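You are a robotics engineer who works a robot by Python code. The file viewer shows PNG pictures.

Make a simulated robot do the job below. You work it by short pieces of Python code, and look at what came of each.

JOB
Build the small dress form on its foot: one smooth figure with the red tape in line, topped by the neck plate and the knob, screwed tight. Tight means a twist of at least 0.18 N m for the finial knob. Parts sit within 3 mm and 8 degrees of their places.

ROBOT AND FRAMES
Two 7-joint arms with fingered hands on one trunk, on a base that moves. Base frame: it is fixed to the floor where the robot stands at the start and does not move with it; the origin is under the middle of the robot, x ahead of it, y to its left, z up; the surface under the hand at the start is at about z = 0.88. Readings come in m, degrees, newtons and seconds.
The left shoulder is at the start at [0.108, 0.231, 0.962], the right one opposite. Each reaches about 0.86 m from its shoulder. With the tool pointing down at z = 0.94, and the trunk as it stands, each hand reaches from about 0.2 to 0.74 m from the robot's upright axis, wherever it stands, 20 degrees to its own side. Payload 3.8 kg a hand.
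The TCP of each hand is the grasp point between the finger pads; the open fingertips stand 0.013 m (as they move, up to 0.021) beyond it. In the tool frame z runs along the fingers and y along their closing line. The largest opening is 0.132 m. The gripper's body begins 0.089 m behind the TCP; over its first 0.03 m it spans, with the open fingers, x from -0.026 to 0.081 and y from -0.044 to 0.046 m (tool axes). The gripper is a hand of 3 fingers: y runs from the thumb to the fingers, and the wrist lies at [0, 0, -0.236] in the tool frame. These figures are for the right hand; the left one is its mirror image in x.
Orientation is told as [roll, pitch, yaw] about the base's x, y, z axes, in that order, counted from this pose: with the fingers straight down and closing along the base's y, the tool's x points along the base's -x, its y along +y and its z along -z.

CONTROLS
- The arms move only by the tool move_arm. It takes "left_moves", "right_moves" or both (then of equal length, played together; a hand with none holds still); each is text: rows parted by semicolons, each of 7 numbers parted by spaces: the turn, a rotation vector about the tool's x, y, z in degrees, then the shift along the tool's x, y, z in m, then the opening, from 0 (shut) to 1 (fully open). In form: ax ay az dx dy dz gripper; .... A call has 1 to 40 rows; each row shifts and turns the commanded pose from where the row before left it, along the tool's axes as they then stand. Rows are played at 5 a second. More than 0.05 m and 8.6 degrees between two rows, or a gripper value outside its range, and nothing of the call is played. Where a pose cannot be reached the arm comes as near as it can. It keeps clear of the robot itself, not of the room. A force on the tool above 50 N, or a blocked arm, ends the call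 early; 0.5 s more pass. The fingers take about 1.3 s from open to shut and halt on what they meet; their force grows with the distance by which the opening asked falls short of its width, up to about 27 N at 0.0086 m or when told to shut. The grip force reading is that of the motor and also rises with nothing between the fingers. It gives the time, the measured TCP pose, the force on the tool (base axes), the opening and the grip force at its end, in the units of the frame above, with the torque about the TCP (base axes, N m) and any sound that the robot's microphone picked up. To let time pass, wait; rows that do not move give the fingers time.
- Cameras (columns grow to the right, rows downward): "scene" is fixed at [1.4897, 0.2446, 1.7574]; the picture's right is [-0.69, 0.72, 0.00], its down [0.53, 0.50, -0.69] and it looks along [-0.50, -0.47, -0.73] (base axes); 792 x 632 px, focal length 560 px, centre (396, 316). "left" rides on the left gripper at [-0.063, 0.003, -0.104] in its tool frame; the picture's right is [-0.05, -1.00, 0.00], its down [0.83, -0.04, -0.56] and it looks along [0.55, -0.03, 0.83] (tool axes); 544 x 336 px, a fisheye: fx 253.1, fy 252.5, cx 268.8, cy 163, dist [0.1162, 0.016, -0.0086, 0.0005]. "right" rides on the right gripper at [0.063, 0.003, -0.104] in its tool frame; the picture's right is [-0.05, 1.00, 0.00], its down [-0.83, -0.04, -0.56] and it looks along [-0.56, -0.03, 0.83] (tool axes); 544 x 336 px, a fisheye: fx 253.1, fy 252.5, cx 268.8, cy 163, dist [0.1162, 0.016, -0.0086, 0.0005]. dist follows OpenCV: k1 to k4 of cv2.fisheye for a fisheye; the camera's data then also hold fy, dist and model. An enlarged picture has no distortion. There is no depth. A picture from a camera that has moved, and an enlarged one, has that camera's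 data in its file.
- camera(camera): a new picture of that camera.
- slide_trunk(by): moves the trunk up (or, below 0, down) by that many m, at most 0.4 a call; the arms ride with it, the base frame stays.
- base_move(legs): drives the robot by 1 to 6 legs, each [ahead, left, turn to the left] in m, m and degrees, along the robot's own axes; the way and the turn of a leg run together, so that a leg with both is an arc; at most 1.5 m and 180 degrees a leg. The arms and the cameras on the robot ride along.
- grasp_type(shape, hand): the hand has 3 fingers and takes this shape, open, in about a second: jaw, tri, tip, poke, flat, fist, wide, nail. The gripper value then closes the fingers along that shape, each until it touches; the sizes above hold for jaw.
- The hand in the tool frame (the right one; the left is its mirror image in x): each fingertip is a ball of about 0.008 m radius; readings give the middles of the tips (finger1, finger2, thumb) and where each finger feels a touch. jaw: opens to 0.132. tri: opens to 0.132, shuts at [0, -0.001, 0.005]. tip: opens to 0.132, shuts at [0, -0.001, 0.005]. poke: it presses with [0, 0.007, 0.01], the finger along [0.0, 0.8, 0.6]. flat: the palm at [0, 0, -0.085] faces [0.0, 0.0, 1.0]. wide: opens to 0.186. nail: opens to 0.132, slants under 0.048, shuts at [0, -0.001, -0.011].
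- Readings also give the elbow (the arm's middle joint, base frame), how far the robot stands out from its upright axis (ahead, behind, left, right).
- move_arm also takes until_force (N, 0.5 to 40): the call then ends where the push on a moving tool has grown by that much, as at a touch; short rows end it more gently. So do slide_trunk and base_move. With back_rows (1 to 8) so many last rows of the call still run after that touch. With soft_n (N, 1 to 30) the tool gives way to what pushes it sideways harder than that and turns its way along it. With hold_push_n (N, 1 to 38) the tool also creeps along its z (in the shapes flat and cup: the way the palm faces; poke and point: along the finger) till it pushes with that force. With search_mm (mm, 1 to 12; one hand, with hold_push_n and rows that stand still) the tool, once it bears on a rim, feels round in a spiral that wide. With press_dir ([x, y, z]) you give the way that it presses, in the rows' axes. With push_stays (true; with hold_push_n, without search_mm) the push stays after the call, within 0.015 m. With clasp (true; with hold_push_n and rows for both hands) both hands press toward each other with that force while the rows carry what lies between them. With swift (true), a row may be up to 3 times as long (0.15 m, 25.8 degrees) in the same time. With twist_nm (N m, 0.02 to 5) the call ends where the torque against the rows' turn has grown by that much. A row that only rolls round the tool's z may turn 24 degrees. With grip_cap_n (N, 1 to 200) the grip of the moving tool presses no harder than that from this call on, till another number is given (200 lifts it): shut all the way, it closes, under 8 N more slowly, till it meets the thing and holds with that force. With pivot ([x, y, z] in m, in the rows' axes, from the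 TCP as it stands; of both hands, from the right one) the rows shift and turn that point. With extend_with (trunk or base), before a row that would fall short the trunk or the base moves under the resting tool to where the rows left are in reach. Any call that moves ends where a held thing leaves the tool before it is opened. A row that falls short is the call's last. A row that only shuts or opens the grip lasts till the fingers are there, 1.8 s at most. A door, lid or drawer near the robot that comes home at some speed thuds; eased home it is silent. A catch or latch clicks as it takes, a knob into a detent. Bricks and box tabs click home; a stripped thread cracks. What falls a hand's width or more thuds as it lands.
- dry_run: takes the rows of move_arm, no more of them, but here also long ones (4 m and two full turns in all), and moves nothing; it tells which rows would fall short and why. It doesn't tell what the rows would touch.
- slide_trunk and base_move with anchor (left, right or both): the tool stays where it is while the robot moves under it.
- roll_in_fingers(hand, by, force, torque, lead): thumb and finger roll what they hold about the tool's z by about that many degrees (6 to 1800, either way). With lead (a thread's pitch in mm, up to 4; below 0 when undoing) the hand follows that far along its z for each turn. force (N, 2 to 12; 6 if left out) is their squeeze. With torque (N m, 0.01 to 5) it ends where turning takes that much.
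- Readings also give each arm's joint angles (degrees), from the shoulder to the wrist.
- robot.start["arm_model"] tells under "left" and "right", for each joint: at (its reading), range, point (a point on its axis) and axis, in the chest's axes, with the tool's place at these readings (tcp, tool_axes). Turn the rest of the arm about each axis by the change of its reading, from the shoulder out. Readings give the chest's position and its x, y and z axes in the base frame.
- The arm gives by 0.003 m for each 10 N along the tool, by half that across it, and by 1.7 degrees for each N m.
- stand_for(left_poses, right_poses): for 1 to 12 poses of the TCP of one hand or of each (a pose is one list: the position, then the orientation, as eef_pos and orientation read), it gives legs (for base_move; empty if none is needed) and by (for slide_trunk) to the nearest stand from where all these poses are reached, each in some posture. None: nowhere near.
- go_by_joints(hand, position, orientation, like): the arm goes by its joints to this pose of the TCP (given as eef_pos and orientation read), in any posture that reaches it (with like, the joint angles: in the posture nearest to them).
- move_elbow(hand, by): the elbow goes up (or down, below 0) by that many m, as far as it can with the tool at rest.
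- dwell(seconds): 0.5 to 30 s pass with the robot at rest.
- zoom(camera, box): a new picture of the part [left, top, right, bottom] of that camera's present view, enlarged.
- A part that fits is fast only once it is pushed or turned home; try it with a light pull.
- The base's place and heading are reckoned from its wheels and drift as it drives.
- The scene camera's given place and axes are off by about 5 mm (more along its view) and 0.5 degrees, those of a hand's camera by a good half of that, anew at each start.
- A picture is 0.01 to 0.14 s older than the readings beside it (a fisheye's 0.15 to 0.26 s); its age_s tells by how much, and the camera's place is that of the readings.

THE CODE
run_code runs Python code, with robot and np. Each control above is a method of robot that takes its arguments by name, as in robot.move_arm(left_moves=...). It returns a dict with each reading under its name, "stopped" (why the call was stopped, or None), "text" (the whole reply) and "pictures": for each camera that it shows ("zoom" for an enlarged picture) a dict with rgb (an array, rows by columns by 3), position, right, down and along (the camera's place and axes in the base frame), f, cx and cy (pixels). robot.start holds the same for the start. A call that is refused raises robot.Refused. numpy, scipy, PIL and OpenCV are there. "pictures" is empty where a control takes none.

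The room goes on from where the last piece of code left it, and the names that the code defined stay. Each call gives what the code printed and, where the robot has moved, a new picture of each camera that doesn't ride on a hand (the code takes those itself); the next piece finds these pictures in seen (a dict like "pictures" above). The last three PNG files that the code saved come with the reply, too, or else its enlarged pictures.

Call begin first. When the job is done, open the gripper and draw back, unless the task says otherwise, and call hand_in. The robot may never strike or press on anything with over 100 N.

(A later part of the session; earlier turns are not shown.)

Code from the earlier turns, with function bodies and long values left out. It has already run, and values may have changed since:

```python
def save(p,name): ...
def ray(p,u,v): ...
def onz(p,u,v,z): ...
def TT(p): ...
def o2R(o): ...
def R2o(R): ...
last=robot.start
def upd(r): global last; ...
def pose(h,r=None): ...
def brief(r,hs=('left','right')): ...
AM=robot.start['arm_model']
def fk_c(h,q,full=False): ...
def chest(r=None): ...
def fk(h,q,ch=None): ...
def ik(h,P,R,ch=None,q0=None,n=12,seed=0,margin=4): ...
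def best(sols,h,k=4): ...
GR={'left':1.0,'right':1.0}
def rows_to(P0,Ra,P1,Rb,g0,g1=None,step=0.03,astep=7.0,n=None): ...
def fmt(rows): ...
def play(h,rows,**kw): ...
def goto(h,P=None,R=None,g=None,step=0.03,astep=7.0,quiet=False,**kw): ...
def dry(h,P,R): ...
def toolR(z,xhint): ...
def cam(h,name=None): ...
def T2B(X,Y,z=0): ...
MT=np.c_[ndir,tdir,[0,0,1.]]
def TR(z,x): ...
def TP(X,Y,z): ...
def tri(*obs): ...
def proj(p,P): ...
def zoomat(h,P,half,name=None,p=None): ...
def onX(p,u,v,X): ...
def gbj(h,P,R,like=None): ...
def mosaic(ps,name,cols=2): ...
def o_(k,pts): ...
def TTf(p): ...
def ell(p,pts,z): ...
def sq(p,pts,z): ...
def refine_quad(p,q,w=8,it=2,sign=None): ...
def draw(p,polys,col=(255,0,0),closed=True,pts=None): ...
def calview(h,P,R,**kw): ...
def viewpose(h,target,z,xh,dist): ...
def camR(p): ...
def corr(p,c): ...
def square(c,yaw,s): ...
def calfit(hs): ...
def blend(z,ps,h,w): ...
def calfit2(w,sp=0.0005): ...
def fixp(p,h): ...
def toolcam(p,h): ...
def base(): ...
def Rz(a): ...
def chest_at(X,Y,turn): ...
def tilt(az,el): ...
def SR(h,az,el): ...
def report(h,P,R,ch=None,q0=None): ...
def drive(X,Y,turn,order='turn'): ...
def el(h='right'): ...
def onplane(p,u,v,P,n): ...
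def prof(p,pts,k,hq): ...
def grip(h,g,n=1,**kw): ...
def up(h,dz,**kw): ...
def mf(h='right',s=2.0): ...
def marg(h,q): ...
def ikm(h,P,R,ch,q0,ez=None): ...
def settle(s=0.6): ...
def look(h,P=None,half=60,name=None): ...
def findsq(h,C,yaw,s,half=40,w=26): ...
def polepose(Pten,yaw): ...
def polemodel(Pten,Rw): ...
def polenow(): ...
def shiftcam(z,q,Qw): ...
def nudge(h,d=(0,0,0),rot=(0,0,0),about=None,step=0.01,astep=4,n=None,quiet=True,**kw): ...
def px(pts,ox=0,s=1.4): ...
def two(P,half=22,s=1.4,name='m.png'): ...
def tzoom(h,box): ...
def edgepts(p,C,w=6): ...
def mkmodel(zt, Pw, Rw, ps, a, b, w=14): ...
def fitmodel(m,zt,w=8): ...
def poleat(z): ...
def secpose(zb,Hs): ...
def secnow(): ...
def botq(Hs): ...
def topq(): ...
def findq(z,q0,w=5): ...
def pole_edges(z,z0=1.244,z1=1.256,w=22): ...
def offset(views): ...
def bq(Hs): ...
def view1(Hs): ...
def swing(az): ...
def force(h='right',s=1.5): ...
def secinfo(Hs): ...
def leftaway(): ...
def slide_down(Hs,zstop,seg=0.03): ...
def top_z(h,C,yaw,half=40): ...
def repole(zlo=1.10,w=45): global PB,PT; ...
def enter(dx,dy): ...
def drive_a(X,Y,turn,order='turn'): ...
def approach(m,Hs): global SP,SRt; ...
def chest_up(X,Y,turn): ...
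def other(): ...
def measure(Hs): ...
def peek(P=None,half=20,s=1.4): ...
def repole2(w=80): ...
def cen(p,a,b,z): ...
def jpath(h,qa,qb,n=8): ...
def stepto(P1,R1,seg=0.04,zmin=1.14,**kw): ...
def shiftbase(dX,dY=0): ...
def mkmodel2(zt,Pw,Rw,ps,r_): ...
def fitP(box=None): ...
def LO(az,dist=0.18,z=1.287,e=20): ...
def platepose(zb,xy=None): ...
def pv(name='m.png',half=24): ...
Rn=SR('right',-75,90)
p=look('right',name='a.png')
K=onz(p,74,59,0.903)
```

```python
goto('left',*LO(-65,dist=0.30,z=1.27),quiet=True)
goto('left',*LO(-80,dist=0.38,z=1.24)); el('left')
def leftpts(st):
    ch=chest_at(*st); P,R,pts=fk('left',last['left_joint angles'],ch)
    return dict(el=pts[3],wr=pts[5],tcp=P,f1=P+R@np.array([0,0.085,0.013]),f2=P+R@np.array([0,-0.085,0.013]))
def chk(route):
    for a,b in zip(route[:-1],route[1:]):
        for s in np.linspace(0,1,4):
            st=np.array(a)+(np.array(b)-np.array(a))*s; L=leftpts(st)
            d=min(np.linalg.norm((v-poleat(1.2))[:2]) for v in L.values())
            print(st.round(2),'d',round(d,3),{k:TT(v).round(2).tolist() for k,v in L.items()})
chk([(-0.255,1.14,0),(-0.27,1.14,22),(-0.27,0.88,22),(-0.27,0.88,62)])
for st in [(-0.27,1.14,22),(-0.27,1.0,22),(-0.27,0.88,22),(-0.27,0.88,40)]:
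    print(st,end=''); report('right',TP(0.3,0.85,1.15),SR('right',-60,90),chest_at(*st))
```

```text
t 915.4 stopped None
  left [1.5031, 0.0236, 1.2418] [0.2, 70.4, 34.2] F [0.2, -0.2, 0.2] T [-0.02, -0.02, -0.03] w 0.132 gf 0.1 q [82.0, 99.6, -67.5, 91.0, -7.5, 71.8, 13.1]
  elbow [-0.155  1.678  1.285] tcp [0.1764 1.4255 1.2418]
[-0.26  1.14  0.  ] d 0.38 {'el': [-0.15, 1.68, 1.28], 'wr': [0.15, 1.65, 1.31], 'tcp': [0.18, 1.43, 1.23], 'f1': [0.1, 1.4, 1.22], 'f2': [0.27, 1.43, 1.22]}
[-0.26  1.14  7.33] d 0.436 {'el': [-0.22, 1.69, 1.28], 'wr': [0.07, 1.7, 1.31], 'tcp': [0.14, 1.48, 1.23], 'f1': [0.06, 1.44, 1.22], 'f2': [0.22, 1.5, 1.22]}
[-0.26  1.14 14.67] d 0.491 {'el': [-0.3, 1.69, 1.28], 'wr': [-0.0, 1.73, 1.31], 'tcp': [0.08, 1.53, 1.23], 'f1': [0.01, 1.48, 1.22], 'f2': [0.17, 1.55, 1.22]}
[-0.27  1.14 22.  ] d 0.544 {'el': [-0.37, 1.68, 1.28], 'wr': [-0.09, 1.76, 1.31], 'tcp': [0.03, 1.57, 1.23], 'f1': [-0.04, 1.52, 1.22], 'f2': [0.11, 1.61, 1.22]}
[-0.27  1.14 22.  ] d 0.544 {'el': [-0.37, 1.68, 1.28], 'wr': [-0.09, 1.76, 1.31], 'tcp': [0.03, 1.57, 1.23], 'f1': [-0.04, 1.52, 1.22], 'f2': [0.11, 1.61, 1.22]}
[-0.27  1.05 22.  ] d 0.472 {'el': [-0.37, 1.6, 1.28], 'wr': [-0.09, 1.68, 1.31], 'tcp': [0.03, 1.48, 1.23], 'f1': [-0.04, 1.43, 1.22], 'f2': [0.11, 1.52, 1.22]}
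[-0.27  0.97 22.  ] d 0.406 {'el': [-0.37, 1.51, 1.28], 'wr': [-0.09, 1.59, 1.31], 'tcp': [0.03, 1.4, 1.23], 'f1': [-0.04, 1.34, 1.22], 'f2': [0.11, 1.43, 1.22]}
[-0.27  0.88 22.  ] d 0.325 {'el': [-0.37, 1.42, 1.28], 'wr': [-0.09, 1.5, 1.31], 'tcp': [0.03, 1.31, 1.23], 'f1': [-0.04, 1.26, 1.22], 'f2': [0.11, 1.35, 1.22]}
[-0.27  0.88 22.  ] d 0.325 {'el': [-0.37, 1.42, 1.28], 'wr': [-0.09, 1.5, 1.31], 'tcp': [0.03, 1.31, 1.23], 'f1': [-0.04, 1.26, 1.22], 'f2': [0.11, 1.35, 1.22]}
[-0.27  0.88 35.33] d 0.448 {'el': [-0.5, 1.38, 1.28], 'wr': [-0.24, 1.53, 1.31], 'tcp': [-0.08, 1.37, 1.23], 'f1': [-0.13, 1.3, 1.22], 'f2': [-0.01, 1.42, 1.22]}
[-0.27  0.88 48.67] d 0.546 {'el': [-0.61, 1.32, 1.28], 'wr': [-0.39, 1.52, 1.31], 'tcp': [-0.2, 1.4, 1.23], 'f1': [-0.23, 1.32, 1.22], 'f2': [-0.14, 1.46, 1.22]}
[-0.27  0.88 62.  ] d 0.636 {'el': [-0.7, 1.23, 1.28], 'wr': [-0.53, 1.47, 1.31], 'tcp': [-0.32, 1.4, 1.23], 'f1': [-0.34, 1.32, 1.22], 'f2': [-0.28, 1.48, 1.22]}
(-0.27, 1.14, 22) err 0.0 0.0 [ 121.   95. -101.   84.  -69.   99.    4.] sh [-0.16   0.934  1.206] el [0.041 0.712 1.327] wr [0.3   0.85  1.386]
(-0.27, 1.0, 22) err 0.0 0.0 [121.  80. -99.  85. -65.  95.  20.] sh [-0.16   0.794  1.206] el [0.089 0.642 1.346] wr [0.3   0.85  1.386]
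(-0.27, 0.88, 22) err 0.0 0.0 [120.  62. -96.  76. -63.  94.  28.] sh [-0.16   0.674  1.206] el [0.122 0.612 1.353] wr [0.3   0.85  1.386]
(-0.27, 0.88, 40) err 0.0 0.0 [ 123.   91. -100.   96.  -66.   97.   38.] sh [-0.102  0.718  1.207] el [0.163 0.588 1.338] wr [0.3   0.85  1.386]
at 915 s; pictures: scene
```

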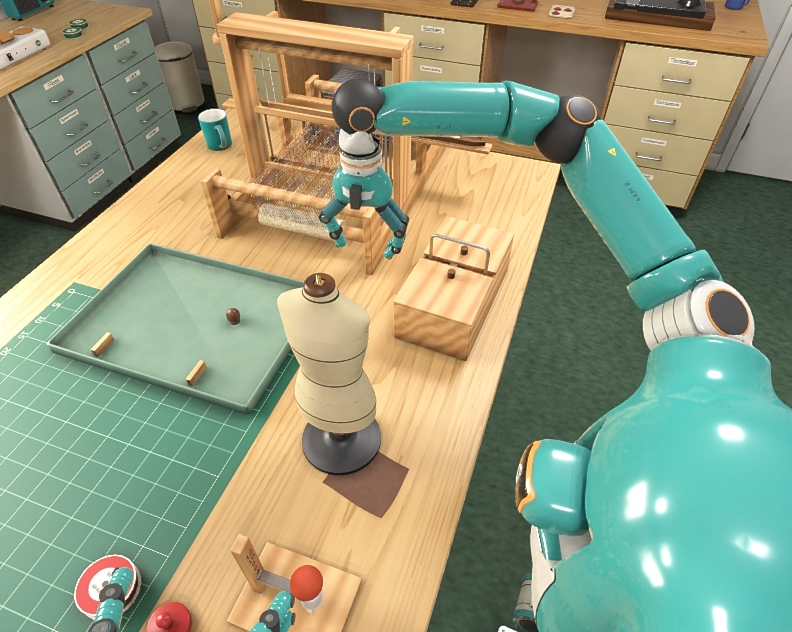

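```python
goto('right',TP(0.31,0.85,1.15),SR('right',-60,90)); el()
r=upd(robot.grasp_type(shape='tip',hand='right')); GR['right']=1.0
r=drive_a(-0.27,1.12,22,order='move')
if not r['stopped']: r=drive_a(-0.27,0.88,24,order='move')
```

```text
t 916.6 stopped None
  right [1.035, -0.3344, 1.1501] [0.1, 0.1, 54.6] F [0.5, 0.5, -0.2] T [-0.03, -0.03, -0.03] w 0.0661 gf 0.0 q [114.1, 56.4, -94.9, 56.5, -65.7, 97.3, -7.6]
  elbow [0.028 0.764 1.34 ] tcp [0.3089 0.8513 1.1501]
base [-0.269  1.119  0.   ] 21.9 None
t 921.9 stopped None
  right [1.0343, -0.3351, 1.1496] [0.0, -0.3, 54.6] F [0.1, 0.3, 0.1] T [0.01, 0.0, 0.02] w 0.132 gf 0.1 q [115.9, 90.3, -98.2, 81.4, -68.7, 98.2, 4.8]
  elbow [0.052 0.702 1.333] tcp [0.3092 0.8504 1.1496]
base [-0.269  0.882  0.   ] 24.3 None
t 928.0 stopped None
  right [1.0341, -0.334, 1.156] [-0.8, -0.1, 55.0] F [0.1, -0.4, 0.3] T [0.0, 0.0, 0.01] w 0.132 gf 0.0 q [117.1, 63.7, -94.1, 74.9, -64.4, 94.7, 27.0]
  elbow [0.123 0.614 1.352] tcp [0.3082 0.8506 1.156 ]
at 928 s; pictures: scene
```

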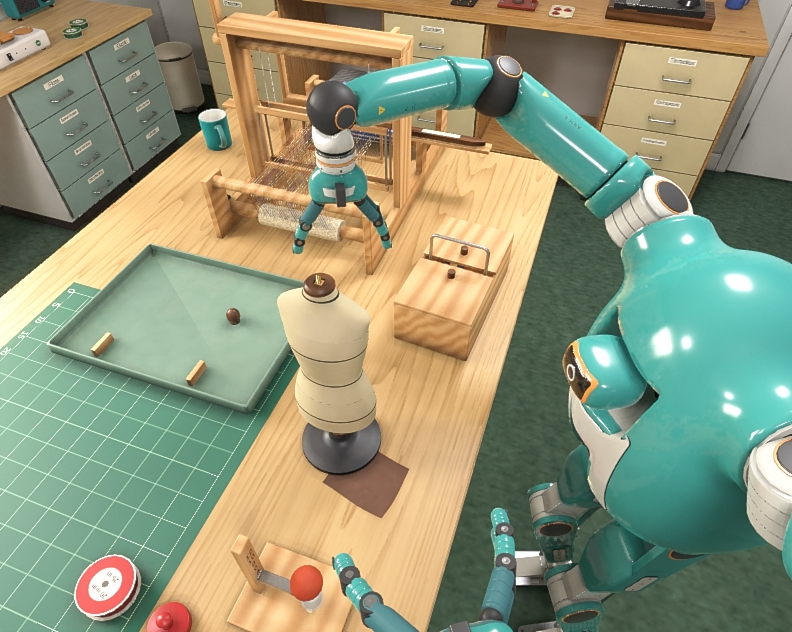

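```python
goto('right',TP(0.40,0.84,1.13),SR('right',-60,90),g=0.5); el()
r=drive_a(-0.265,0.88,45,order='move')
goto('right',TP(0.48,0.85,1.08),SR('right',-60,90)); el()
r=drive_a(-0.245,0.88,63,order='turn')
```

```text
t 929.2 stopped None
  right [1.0633, -0.4202, 1.1429] [-0.7, 0.0, 54.5] F [-0.8, -0.1, -0.3] T [0.01, 0.03, -0.04] w 0.0775 gf 1.6 q [111.4, 49.9, -94.6, 40.0, -67.5, 98.4, 6.3]
  elbow [0.145 0.688 1.323] tcp [0.3987 0.8416 1.1429]
base [-0.266  0.882  0.   ] 45.2 None
t 933.4 stopped None
  right [1.0684, -0.4196, 1.1406] [-1.1, 0.2, 55.2] F [-0.2, -0.1, 0.4] T [-0.03, -0.01, 0.0] w 0.0662 gf 0.0 q [113.2, 90.3, -97.7, 76.2, -70.5, 97.0, 21.8]
  elbow [0.195 0.632 1.326] tcp [0.4003 0.8465 1.1406]
t 934.8 stopped None
  right [1.1016, -0.4906, 1.0859] [-0.5, -0.6, 54.5] F [0.3, -0.7, -0.8] T [-0.03, 0.01, -0.02] w 0.0662 gf 0.0 q [102.5, 77.9, -98.3, 49.5, -68.5, 92.4, 5.9]
  elbow [0.221 0.693 1.296] tcp [0.4787 0.8474 1.0859]
base [-0.247  0.877  0.   ] 63.1 None
t 938.8 stopped None
  right [1.1041, -0.49, 1.0835] [-0.3, -0.7, 54.8] F [-0.9, 0.2, 1.0] T [0.01, -0.01, -0.03] w 0.0662 gf 0.1 q [99.6, 113.9, -95.6, 76.8, -73.1, 92.7, 15.0]
  elbow [0.251 0.654 1.297] tcp [0.4791 0.8499 1.0835]
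at 939 s; pictures: scene
```

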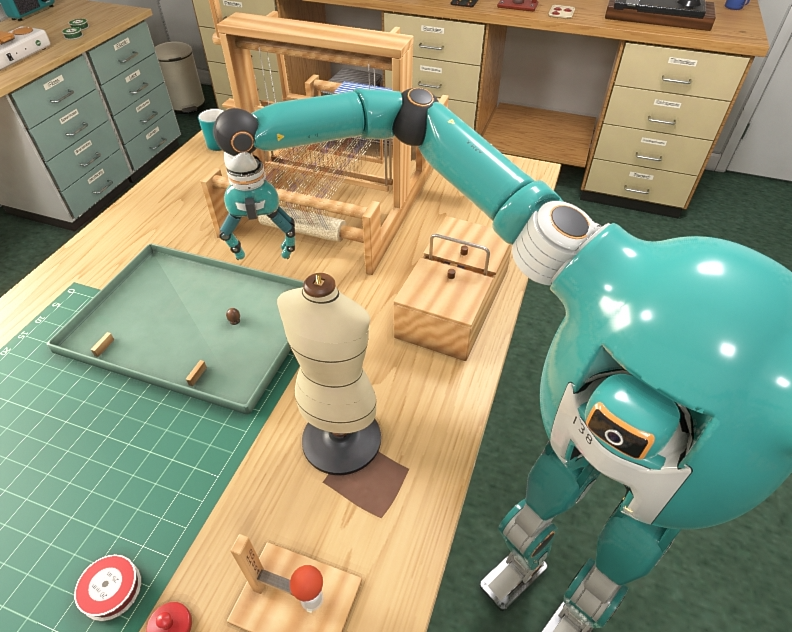

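```python
K=TP(0.567,0.872,0.903)
p1=look('right',K,40)
ok=stepto(TP(0.56,0.865,0.99),SR('right',-60,90))
p2=look('right',K,60)
mosaic([draw(p1,[]),draw(p2,[])],'a.png')
print(proj(p1,K),proj(p2,K))
```

```text
[0.498 0.852 1.068] [0.258 0.668 1.294] [ 97. 111. -97.  72. -71.  89.  12.]
[0.522 0.856 1.038] [0.27  0.694 1.289] [  93.  106. -100.   65.  -68.   85.    8.]
[0.54  0.861 1.012] [0.279 0.718 1.278] [  89.  101. -102.   58.  -65.   82.    4.]
[0.561 0.866 0.989] [0.288 0.746 1.264] [  84.   95. -102.   48.  -60.   80.   -2.]
[[296.13278948 296.32013656]] [[280.22696338 288.85724042]]
at 945 s; pictures: scene, a.png
```

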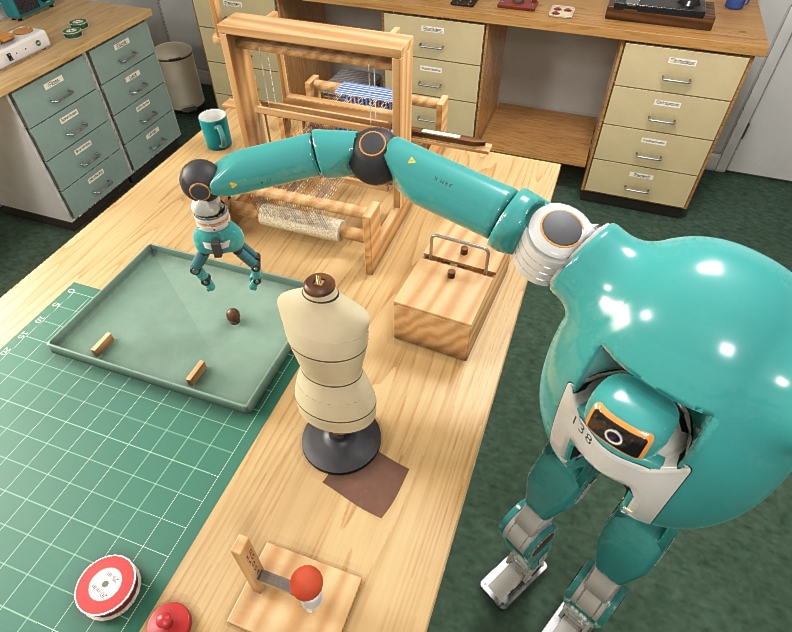

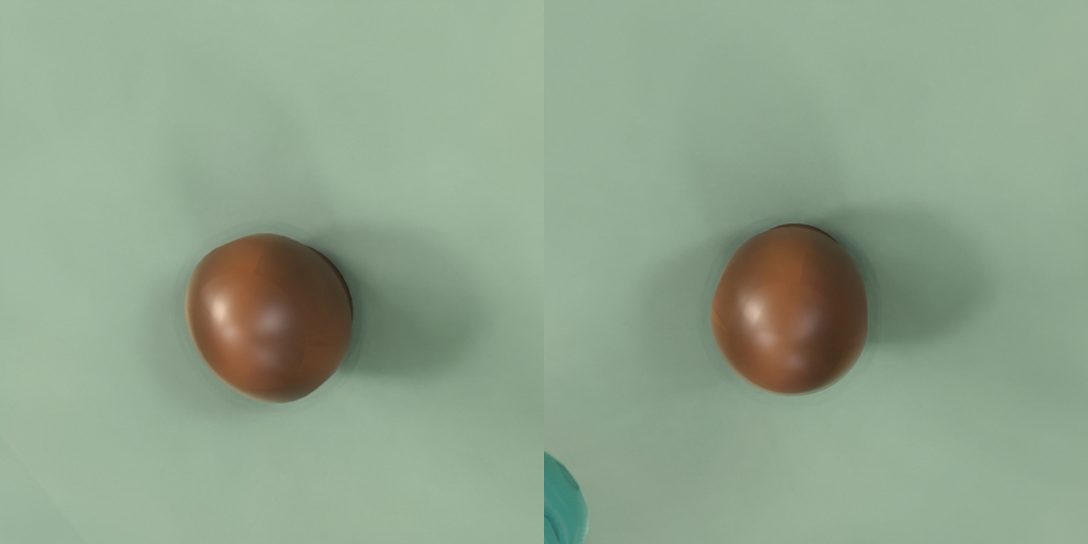

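```python
K,e=tri((p1,267,318),(p2,246,311)); print(TTf(K),e)
print(TTf(onz(p1,267,318,0.903)),TTf(onz(p2,246,311,0.903)))
K=onz(p2,246,311,0.903)
Rk=SR('right',-60,90)
Pg=K-Rk@np.array([0,0.0015,0.005])
ok=stepto(Pg+[0,0,0.04],Rk,seg=0.025)
p3=look('right',K,70)
save(draw(p3,[K]),'a.png'); print(proj(p3,K)); print(last['right_fingertips'])
```

```text
[0.57078504 0.8783184  0.90332645] [0.0002, 0.0002]
[0.57081861 0.87825551 0.903     ] [0.57077659 0.87860149 0.903     ]
[0.565 0.871 0.968] [0.294 0.76  1.252] [  81.   92. -102.   45.  -58.   78.   -3.]
[0.573 0.881 0.947] [0.296 0.778 1.234] [  77.   88. -102.   39.  -55.   77.   -5.]
Traceback (most recent call last):
  File "code154", line 8, in <module>
    save(draw(p3,[K]),'a.png'); print(proj(p3,K)); print(last['right_fingertips'])
         ~~~~^^^^^^^^
  File "code20", line 21, in draw
    for q in polys: cv2.polylines(im,[np.int32(np.array(q)*16)],closed,col,1,cv2.LINE_AA,4)
                    ~~~~~~~~~~~~~^^^^^^^^^^^^^^^^^^^^^^^^^^^^^^^^^^^^^^^^^^^^^^^^^^^^^^^^^^
cv2.error: OpenCV(4.12.0) /io/opencv/modules/imgproc/src/drawing.cpp:2458: error: (-215:Assertion failed) p.checkVector(2, CV_32S) >= 0 in function 'polylines'
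at 947 s; pictures: scene, 1194_zoom.png
```

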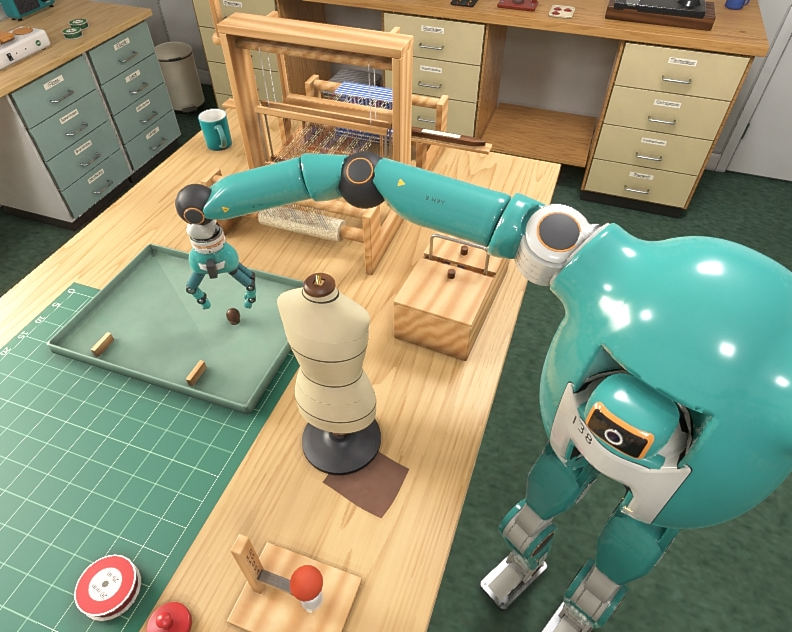

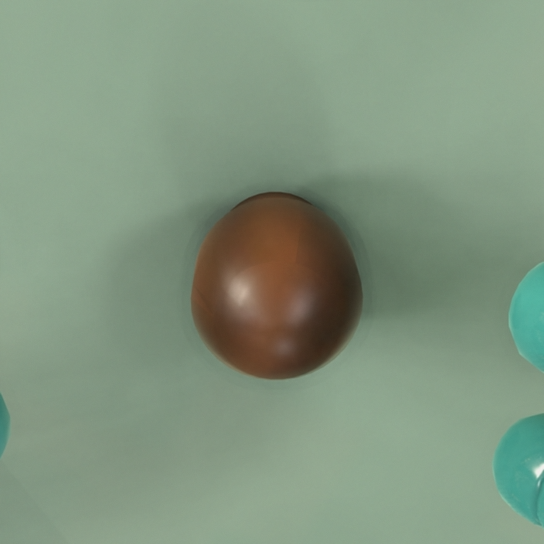

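```python
print(TTf(onz(p3,277,289,0.903)), TTf(K), proj(p3,K))
K=onz(p3,277,289,0.903)
Pg=K-Rk@np.array([0,0.0015,0.005])
goto('right',Pg+[0,0,0.018],Rk,g=0.4,step=0.01); el()
goto('right',Pg,Rk,step=0.005,until_force=3); el()
P,R=pose('right'); print('knob in tool',R.T@(K-P)); print(last['right_fingertips'])
p4=look('right',K,90,name='a.png'); print(proj(p4,K))
z=zoomat('scene',K,50,'b.png')
```

```text
[0.56978707 0.87836474 0.903     ] [0.57077659 0.87860149 0.903     ] [[271.13920159 287.64653568]]
t 948.4 stopped None
  right [1.1662, -0.5617, 0.9278] [-0.2, -0.2, 54.3] F [0.0, -1.2, -0.1] T [0.04, -0.01, -0.01] w 0.053 gf 0.0 q [74.3, 88.3, -101.5, 40.7, -53.9, 74.0, -4.7]
  elbow [0.3   0.773 1.229] tcp [0.5701 0.8768 0.9278]
t 949.6 stopped None
  right [1.1709, -0.5623, 0.9071] [0.5, 0.2, 54.3] F [-0.4, 0.8, -0.7] T [0.0, -0.01, -0.01] w 0.0533 gf 0.1 q [71.5, 84.9, -101.1, 36.9, -52.5, 73.4, -5.8]
  elbow [0.298 0.786 1.213] tcp [0.5726 0.8808 0.9071]
knob in tool [0.0007231  0.0036233  0.00413433]
[[0.0121, 0.0341, 0.0057], [-0.0122, 0.0334, 0.005], [-0.0009, -0.0364, 0.004]]
[[272.19269174 281.05904498]]
at 950 s; pictures: scene, a.png, b.png
```

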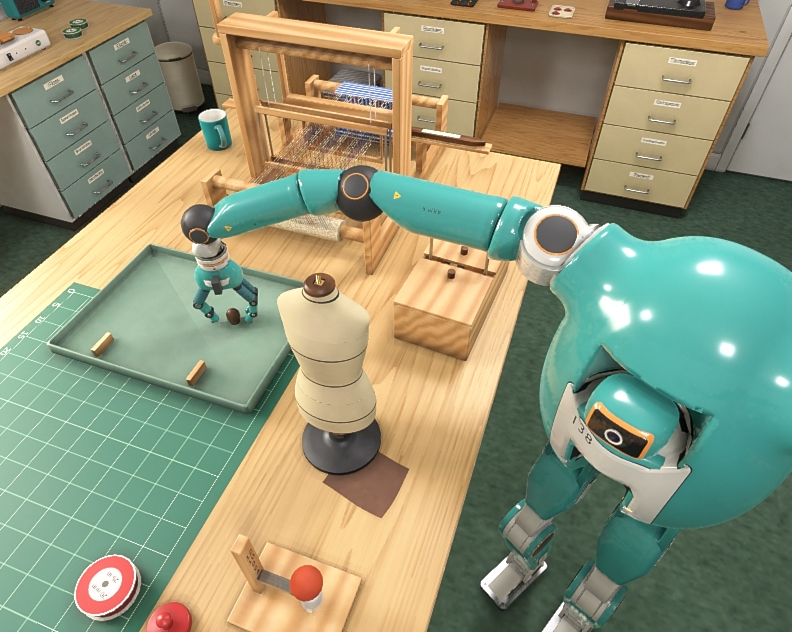

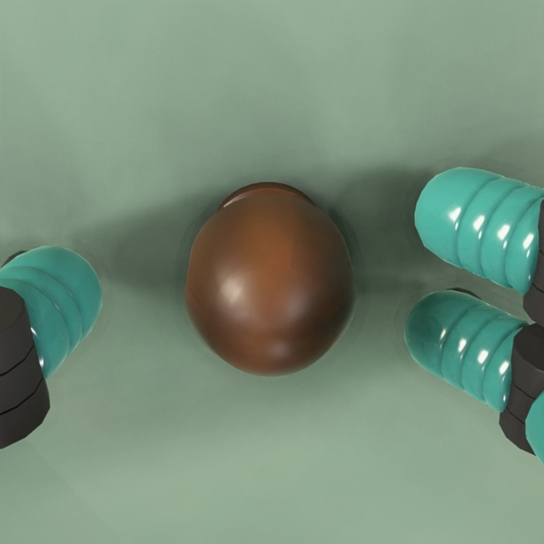

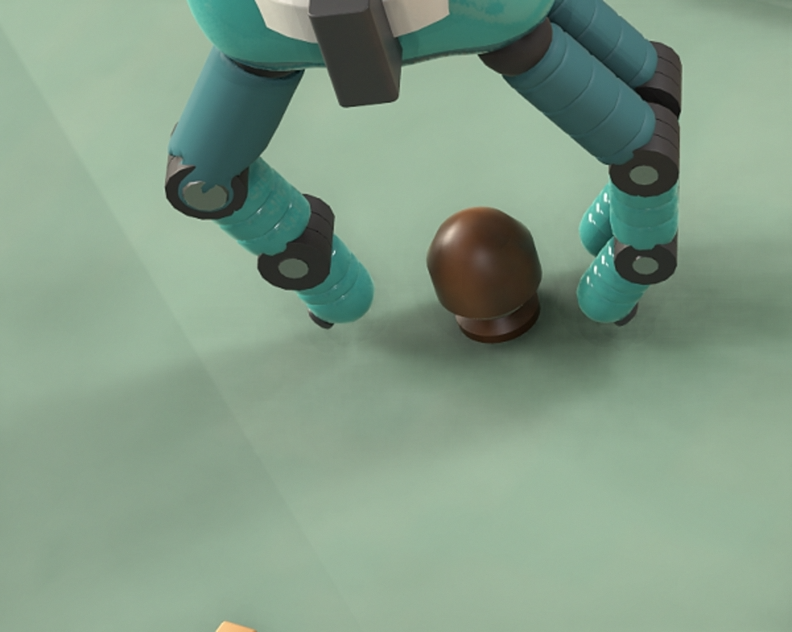

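```python
P,R=pose('right')
d=MT.T@(R@np.array([0.0007,0.0022,-0.002]))
r=nudge('right',d,step=0.001,quiet=False)
r=grip('right',0.28,grip_cap_n=6)
P,R=pose('right'); print('knob in tool',R.T@(K-P))
p4=look('right',K,90,name='a.png'); print(proj(p4,K))
z=zoomat('scene',K,50,'b.png')
```

```text
stopped: None F [ 0.9 -0.1  0.4] tcp [0.5695 0.8784 0.9102] None
t 952.5 stopped None
  right [1.1675, -0.5605, 0.9098] [0.5, 0.2, 54.3] F [0.5, 0.2, 0.2] T [0.01, 0.02, -0.01] w 0.0374 gf 0.0 q [72.0, 86.1, -101.2, 38.9, -53.0, 73.1, -5.1]
  tips [[0.0115, 0.0266, 0.0049], [-0.0117, 0.0252, 0.0046], [-0.0002, -0.0267, 0.004]] {}
knob in tool [ 0.00019139 -0.00021156  0.00679912]
[[272.1743579  278.20635765]]
at 953 s; pictures: scene, a.png, b.png
```

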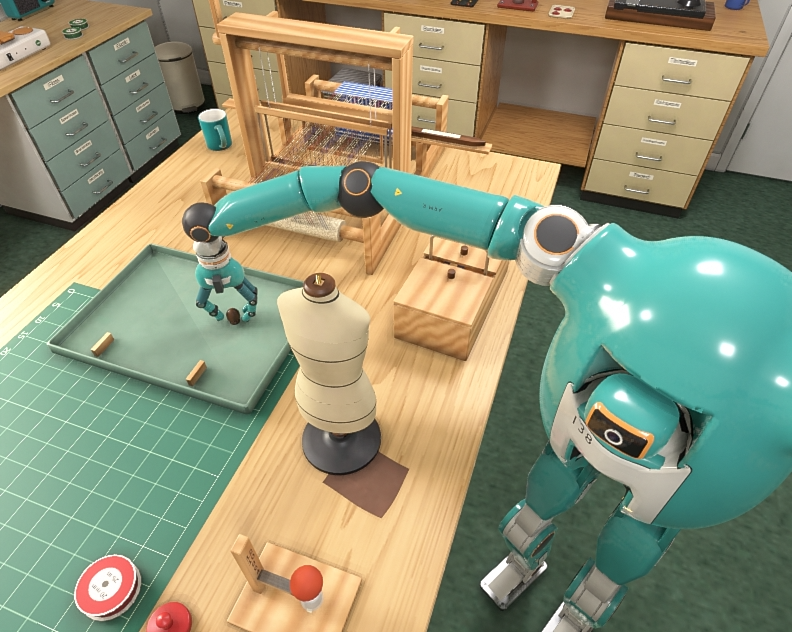

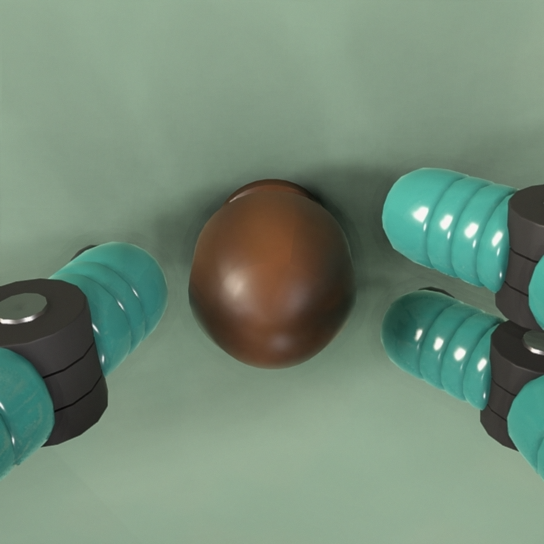

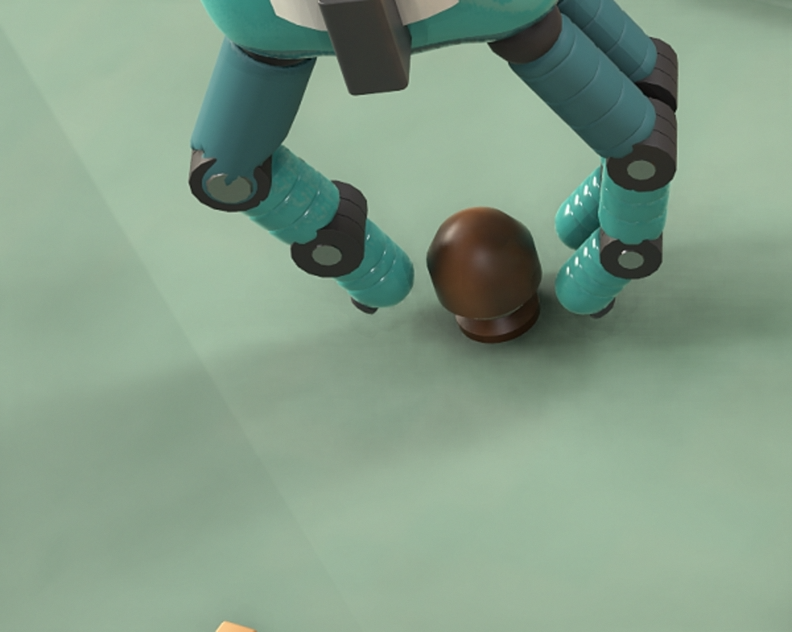

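```python
r=grip('right',0.0,n=2,grip_cap_n=6)
print(force())
p4=look('right',K,90,name='a.png'); print(proj(p4,K))
z=zoomat('scene',K,50,'b.png'); print(last['right_touch'],last['right_fingertips'],last['right_grip_width'])
```

```text
t 954.7 stopped None
  right [1.1676, -0.5605, 0.9098] [0.5, 0.2, 54.3] F [-0.5, -0.1, 0.5] T [-0.03, 0.0, -0.02] w 0.0228 gf 6.2 q [72.0, 86.1, -101.2, 38.9, -53.0, 73.1, -5.1]
  tips [[0.0123, 0.0184, 0.0054], [-0.0123, 0.0174, 0.0058], [-0.0001, -0.0206, 0.004]] {'right_touch': [[0.009, 0.0131, 0.0046], [-0.0072, 0.012, 0.0051], [0.0001, -0.0129, 0.0047]]}
[-0.07786905  0.16714189 -0.1       ]
[[272.17155718 278.20629042]]
[[0.0086, 0.0129, 0.0049], [-0.0066, 0.012, 0.0044], [-0.0002, -0.013, 0.0045]] [[0.0123, 0.0184, 0.0054], [-0.0123, 0.0174, 0.0058], [-0.0001, -0.0206, 0.004]] 0.022
at 956 s; pictures: scene, a.png, b.png
```

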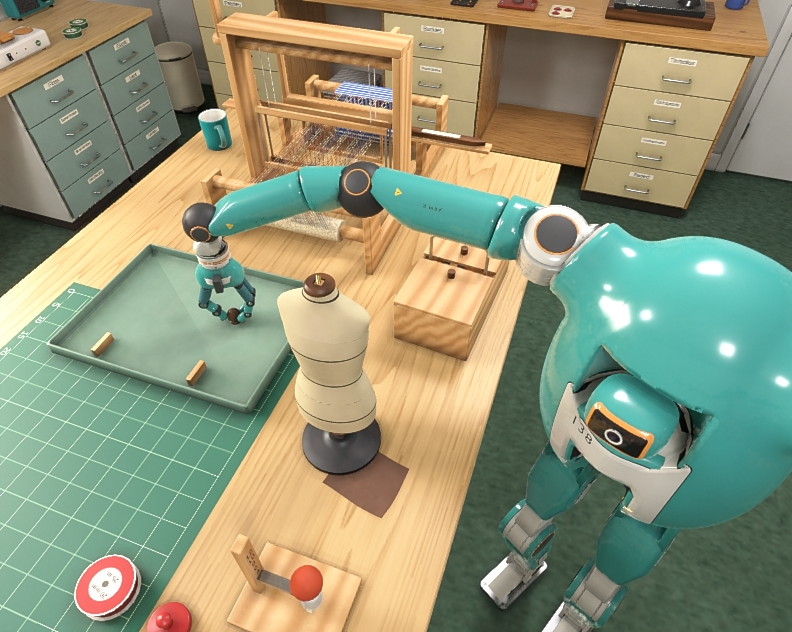

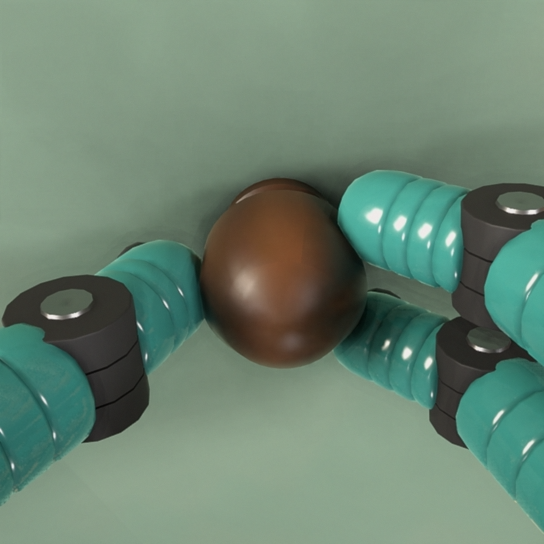

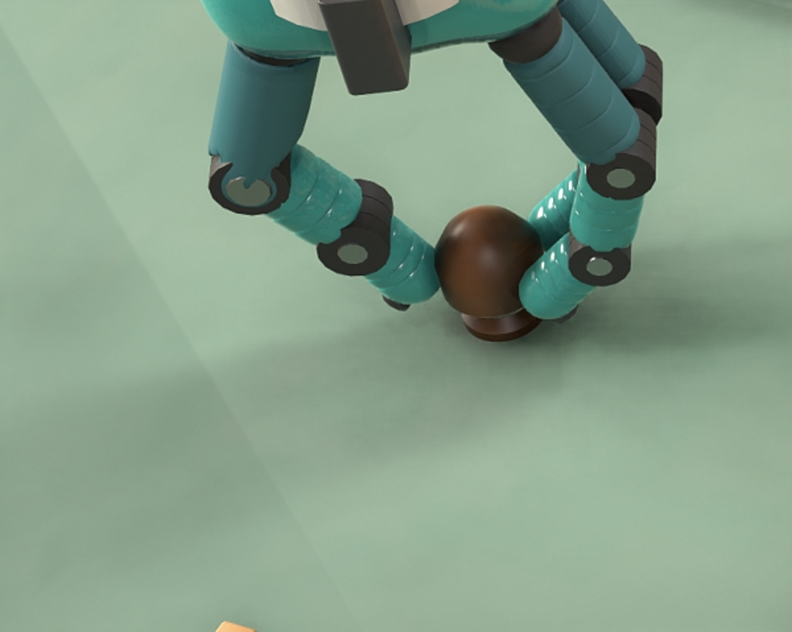

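```python
r=grip('right',0.22)
settle(0.5)
p5=look('right',K,90); z5=zoomat('scene',K,35)
r=grip('right',0.0,n=2,grip_cap_n=6)
p6=look('right',K,90); z6=zoomat('scene',K,35)
mosaic([p5['rgb'],p6['rgb']],'a.png'); mosaic([z5['rgb'],z6['rgb']],'b.png')
```

```text
t 957.2 stopped None
  right [1.1676, -0.5605, 0.9098] [0.5, 0.2, 54.3] F [0.0, -0.3, 0.1] T [0.01, -0.02, -0.01] w 0.0282 gf 0.0 q [72.0, 86.1, -101.2, 38.9, -53.0, 73.1, -5.1]
  tips [[0.0121, 0.0215, 0.0044], [-0.0121, 0.0219, 0.0049], [-0.0002, -0.0225, 0.0041]] {}
t 959.4 stopped None
  right [1.1676, -0.5605, 0.9099] [0.5, 0.2, 54.3] F [0.1, -1.1, -0.2] T [0.02, 0.0, 0.02] w 0.0202 gf 4.8 q [72.0, 86.1, -101.2, 38.9, -53.0, 73.1, -5.1]
  tips [[0.0117, 0.0189, 0.0049], [-0.0121, 0.0178, 0.0052], [-0.0008, -0.0197, 0.0043]] {'right_touch': [[0.0093, 0.0129, 0.0052], [-0.0086, 0.0138, 0.005], [-0.0021, -0.012, 0.0046]]}
at 960 s; pictures: scene, a.png, b.png
```

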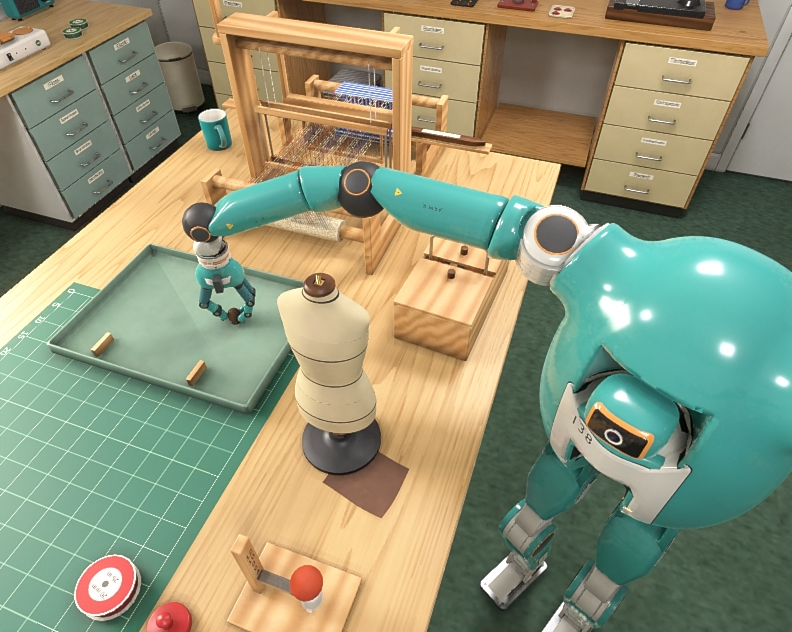

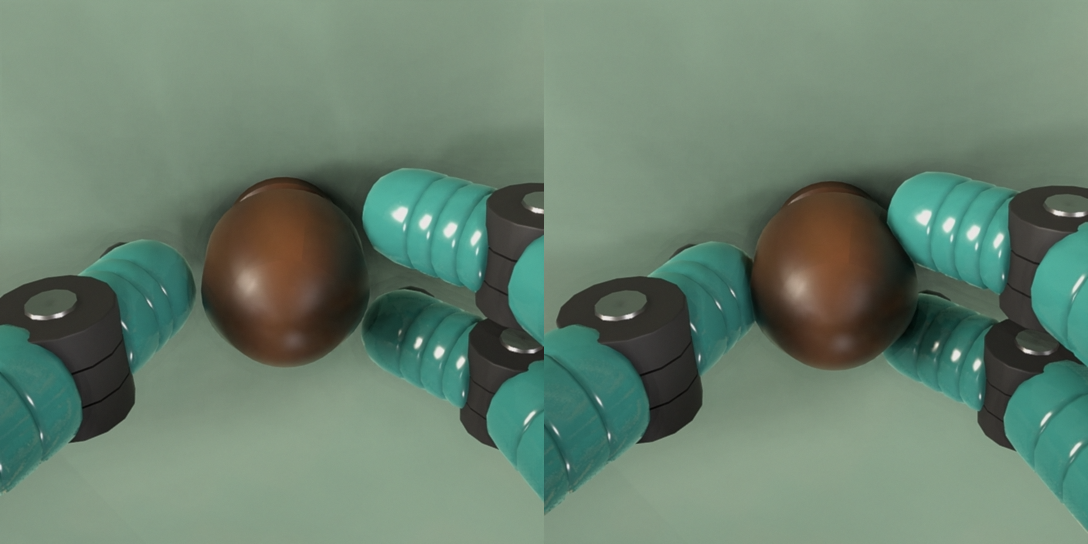

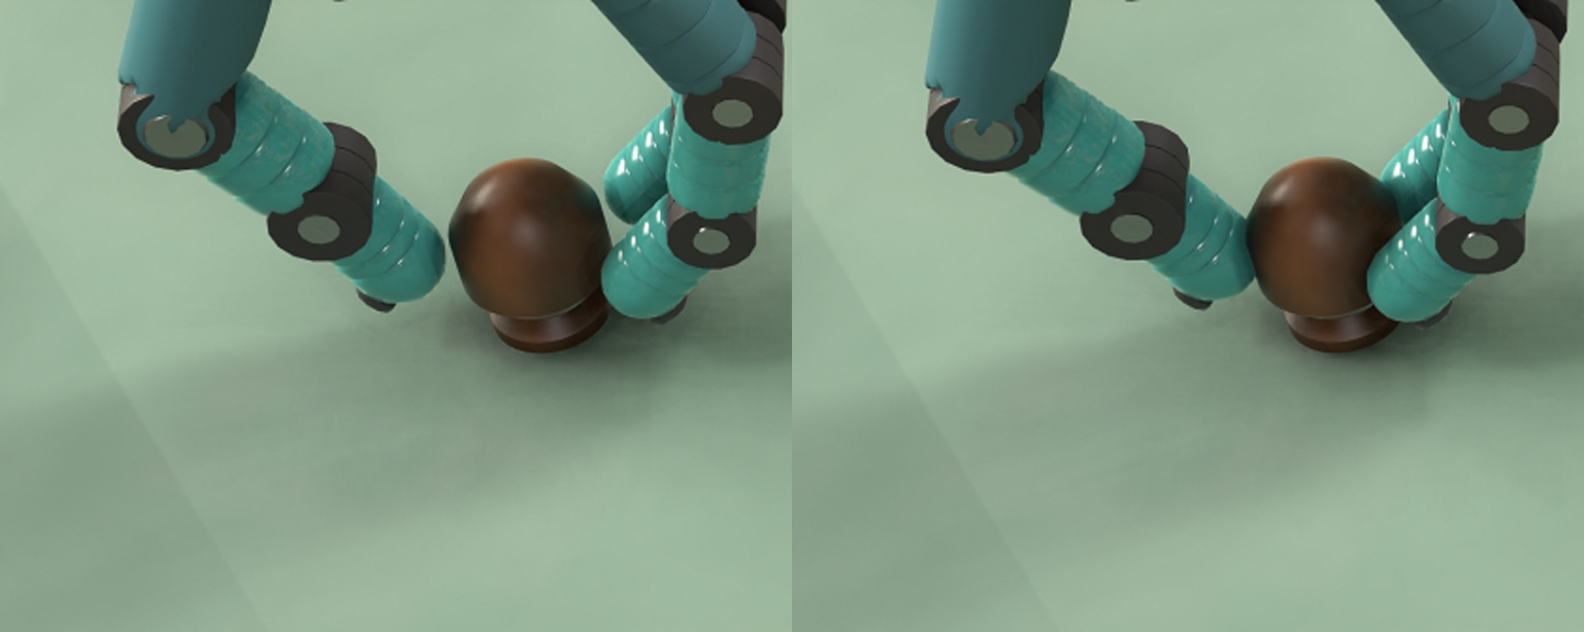

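```python
r=grip('right',0.0,n=2,grip_cap_n=8)
goto('right',pose('right')[0]+[0,0,0.025],step=0.008); el()
ok=stepto(TP(0.555,0.865,0.99),Rk)
if ok: ok=stepto(TP(0.48,0.85,1.08),Rk)
P,R=pose('right'); p7=look('right',P+R@np.array([0,0.0015,0.006]),90,name='a.png'); print(last['right_grip_width'],last['right_touch'])
```

```text
t 960.9 stopped None
  right [1.1676, -0.5605, 0.9098] [0.5, 0.2, 54.3] F [0.0, -0.1, -1.1] T [0.03, -0.03, 0.02] w 0.02 gf 8.5 q [72.0, 86.1, -101.2, 38.9, -53.0, 73.1, -5.1]
  tips [[0.0117, 0.0189, 0.0049], [-0.0116, 0.0179, 0.0053], [-0.0008, -0.0197, 0.0043]] {'right_touch': [[0.0092, 0.0127, 0.005], [-0.0083, 0.0124, 0.0055], [-0.0013, -0.0122, 0.0038]]}
t 962.2 stopped None
  right [1.166, -0.56, 0.9347] [0.5, 0.2, 54.3] F [-0.3, 0.3, 0.2] T [0.01, 0.02, 0.01] w 0.0208 gf 8.2 q [75.1, 88.1, -101.0, 40.2, -55.2, 75.6, -4.2]
  elbow [0.297 0.772 1.227] tcp [0.5685 0.8773 0.9347]
[0.563 0.872 0.962] [0.292 0.757 1.249] [  79.   93. -101.   46.  -59.   77.   -2.]
[0.555 0.864 0.992] [0.288 0.732 1.264] [  83.   98. -100.   52.  -62.   80.    1.]
[0.528 0.859 1.02 ] [0.274 0.703 1.282] [ 88. 104. -97.  63. -67.  83.   7.]
[0.506 0.855 1.05 ] [0.263 0.681 1.289] [ 91. 109. -94.  69. -70.  88.  11.]
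[0.48  0.851 1.082] [0.257 0.659 1.295] [ 93. 113. -90.  76. -72.  93.  16.]
0.0211 [[0.0089, 0.0127, 0.0053], [-0.0078, 0.0117, 0.0049], [-0.0011, -0.0119, 0.0034]]
at 968 s; pictures: scene, a.png
```

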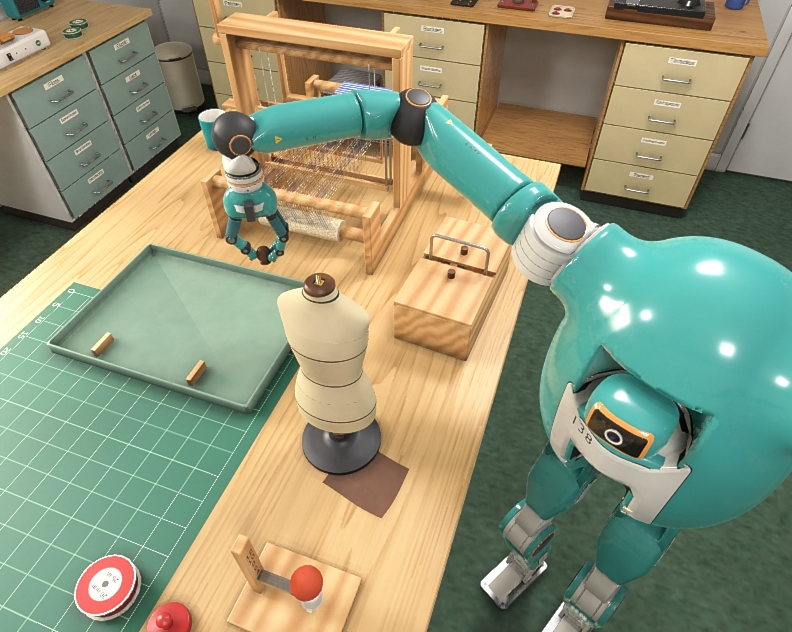

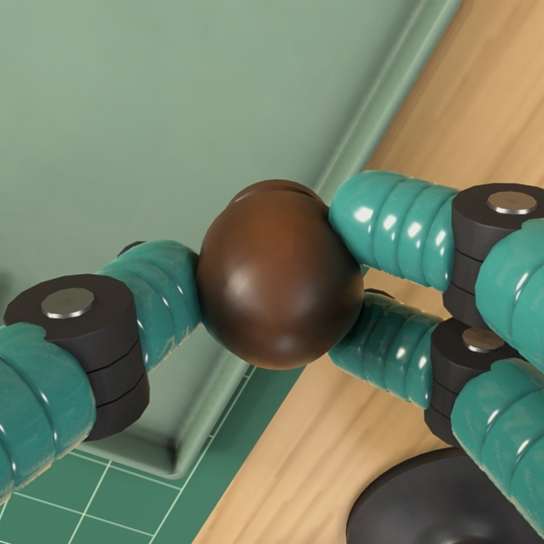

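```python
print(np.array(AM['right']['range']).tolist())
qr=[129.4,43,-90,62.5,-58,102,0]; ql=[106.7,90.4,-71.2,127.1,-60.3,25.8,89.5]
c=TTf(poleat(1.26))
for st in [(-0.255,1.14,0),(-0.255,1.14,10),(-0.26,1.14,20),(-0.26,1.2,15),(-0.26,1.1,15)]:
    ch=chest_at(*st); print(st)
    for z in (1.288,1.32):
        q,e,pts=ikm('right',TP(c[0],c[1],z),SR('right',-45,90),ch,qr); print('  R',z,q.round(0),round(e,4),TT(pts[3]))
    for az in (-10,-62,-100):
        q,e,pts=ikm('left',*LO(az),ch,ql); print('  L',az,q.round(0),round(e,4),TT(pts[3]))
    for el_ in (10,25):
        q,e,pts=ikm('left',TP(c[0],c[1],1.08),TR(tilt(-90,el_),[0,0,1]),ch,ql); print('  Lhold',el_,q.round(0),round(e,4),TT(pts[3]),TT(pts[5]))
```

```text
[[-66.0, 170.0], [-23.0, 147.0], [-147.0, 147.0], [2.0, 144.0], [-164.0, 164.0], [-115.0, 115.0], [-172.0, 172.0]]
(-0.255, 1.14, 0)
  R 1.288 [ 141.   38. -111.   50.  -41.  103.   -9.] 0.0003 [1.000e-03 8.970e-01 1.433e+00]
  R 1.32 [ 142.   34. -111.   39.  -40.  110.  -13.] 0.0005 [1.000e-03 9.200e-01 1.433e+00]
  L -10 [ 110.   30.  -40.  136. -123.  114.  171.] 0.0451 [0.077 1.39  1.304]
  L -62 [ 73.  76. -25. 126. -79.  48. 103.] 0.0002 [-0.049  1.646  1.222]
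  L -100 [112.  59. -92.  58.  -0.  81.  11.] 0.0001 [0.029 1.531 1.321]
  Lhold 10 [ 109.   44. -117.   88. -129.  -42.  138.] 0.0001 [0.07  1.468 1.281] [0.242 1.283 1.121]
  Lhold 25 [ 92.  47. -79.  88. -32.  34.  27.] 0.0 [0.068 1.505 1.212] [0.242 1.264 1.18 ]
(-0.255, 1.14, 10)
  R 1.288 [ 143.   53. -110.   66.  -45.  102.    1.] 0.0002 [0.027 0.859 1.44 ]
  R 1.32 [ 144.   50. -111.   58.  -44.  107.   -2.] 0.0003 [0.024 0.876 1.447]
  L -10 [169.  43. -97. 118. -77.  55. 171.] 0.0477 [-0.186  1.408  1.523]
  L -62 [ 91.  70. -46. 118. -70.  39.  92.] 0.0001 [-0.094  1.642  1.261]
  L -100 [113.  37. -89.  35.   0.  92.  10.] 0.0006 [0.019 1.474 1.306]
  Lhold 10 [ 77.  28. -58.  75. -39.  45.  18.] 0.0 [0.021 1.483 1.103] [0.242 1.283 1.121]
  Lhold 25 [ 95.  33. -79.  76. -30.  42.  22.] 0.0 [0.036 1.48  1.205] [0.242 1.264 1.18 ]
(-0.26, 1.14, 20)
  R 1.288 [ 144.   67. -109.   76.  -50.  105.    9.] 0.0002 [0.057 0.834 1.43 ]
  R 1.32 [ 146.   64. -110.   69.  -49.  109.    6.] 0.0002 [0.052 0.849 1.441]
  L -10 [169.  38. -96. 115. -79.  49. 171.] 0.0418 [-0.229  1.391  1.524]
  L -62 [ 93.  55. -48. 109. -68.  42.  84.] 0.0001 [-0.117  1.621  1.249]
  L -100 [114.  18. -84.  13.  -3.  98.   9.] 0.0172 [-0.008  1.416  1.287]
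  Lhold 10 [ 97.  17. -89.  58.   6.  50.  -9.] 0.0 [-0.002  1.443  1.187] [0.242 1.283 1.121]
  Lhold 25 [101.  17. -83.  58. -19.  50.  13.] 0.0 [-1.000e-03  1.436e+00  1.211e+00] [0.242 1.264 1.18 ]
(-0.26, 1.2, 15)
  R 1.288 [ 143.   68. -110.   74.  -51.  105.    1.] 0.0002 [0.03  0.863 1.427]
  R 1.32 [ 145.   65. -111.   67.  -50.  110.   -2.] 0.0002 [0.027 0.879 1.437]
  L -10 [169.  29. -93. 105. -76.  56. 171.] 0.0452 [-0.194  1.399  1.518]
  L -62 [ 97.  54. -50. 113. -82.  40. 102.] 0.0001 [-0.069  1.657  1.262]
  L -100 [116.  19. -88.  16.   0.  95.  11.] 0.0048 [0.013 1.455 1.293]
  Lhold 10 [ 98.  16. -90.  60.  10.  42. -11.] 0.0 [0.024 1.475 1.192] [0.242 1.283 1.121]
  Lhold 25 [105.  16. -90.  60. -10.  42.  11.] 0.0 [0.024 1.463 1.231] [0.242 1.264 1.18 ]
(-0.26, 1.1, 15)
  R 1.288 [ 143.   54. -110.   66.  -45.  102.    6.] 0.0002 [0.045 0.841 1.44 ]
  R 1.32 [ 144.   51. -111.   58.  -44.  107.    3.] 0.0003 [0.04  0.858 1.448]
  L -10 [ 109.   22.  -40.  134. -131.  114.  171.] 0.0186 [0.012 1.387 1.283]
  L -62 [ 85.  65. -40. 112. -65.  46.  81.] 0.0001 [-0.122  1.606  1.232]
  L -100 [113.  26. -88.  14.  -1. 103.   8.] 0.01 [0.007 1.401 1.289]
  Lhold 10 [ 81.  26. -63.  68. -29.  51.  10.] 0.0 [-0.004  1.453  1.123] [0.242 1.283 1.121]
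  Lhold 25 [ 96.  30. -80.  69. -24.  48.  16.] 0.0 [0.007 1.447 1.206] [0.242 1.264 1.18 ]
at 968 s; pictures: none, as the robot has not moved
```

```python
r=drive_a(-0.267,0.88,45,order='move')
if not r['stopped']:
    goto('right',TP(0.385,0.84,1.13),Rk); el()
    r=drive_a(-0.27,0.88,24,order='move')
if not r['stopped']:
    goto('right',TP(0.30,0.85,1.15),Rk); el()
    r=drive_a(-0.262,1.14,22,order='move')
```

```text
base [-0.266  0.882  0.   ] 44.8 None
t 972.1 stopped None
  right [1.103, -0.4925, 1.0847] [-0.2, 0.2, 54.2] F [-0.3, -0.5, -0.6] T [0.0, -0.02, 0.01] w 0.0206 gf 7.4 q [97.1, 77.2, -87.6, 49.0, -75.1, 95.4, 7.2]
  elbow [0.226 0.694 1.286] tcp [0.481  0.8479 1.0847]
t 973.3 stopped None
  right [1.0541, -0.4048, 1.1364] [-0.8, 0.0, 54.1] F [-0.2, -0.6, -0.7] T [-0.01, 0.02, 0.01] w 0.0205 gf 8.0 q [103.2, 93.4, -83.7, 82.6, -73.1, 99.7, 27.0]
  elbow [0.195 0.61  1.309] tcp [0.3809 0.8396 1.1364]
base [-0.272  0.879  0.   ] 23.7 None
t 977.1 stopped None
  right [1.0505, -0.406, 1.1389] [-0.6, -0.1, 53.8] F [0.3, 0.0, -0.2] T [-0.02, 0.0, -0.01] w 0.0205 gf 8.7 q [107.4, 54.9, -83.5, 51.6, -74.5, 100.3, 14.4]
  elbow [0.15  0.654 1.31 ] tcp [0.3805 0.8358 1.1389]
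t 978.2 stopped None
  right [1.0285, -0.3273, 1.159] [-0.9, 0.1, 54.3] F [0.2, 0.4, 0.2] T [-0.01, -0.03, -0.01] w 0.0203 gf 7.7 q [110.0, 64.2, -80.7, 77.7, -70.7, 100.2, 32.2]
  elbow [0.137 0.605 1.329] tcp [0.2997 0.8483 1.159 ]
base [-0.257  1.141  0.   ] 22.0 None
t 984.7 stopped None
  right [1.0306, -0.3289, 1.1584] [-0.9, 0.0, 54.5] F [-0.2, 0.0, -0.3] T [-0.02, 0.01, 0.03] w 0.0203 gf 7.9 q [104.9, 95.6, -81.5, 85.6, -72.2, 103.1, 5.7]
  elbow [0.049 0.704 1.313] tcp [0.3021 0.8496 1.1584]
at 985 s; pictures: scene
```

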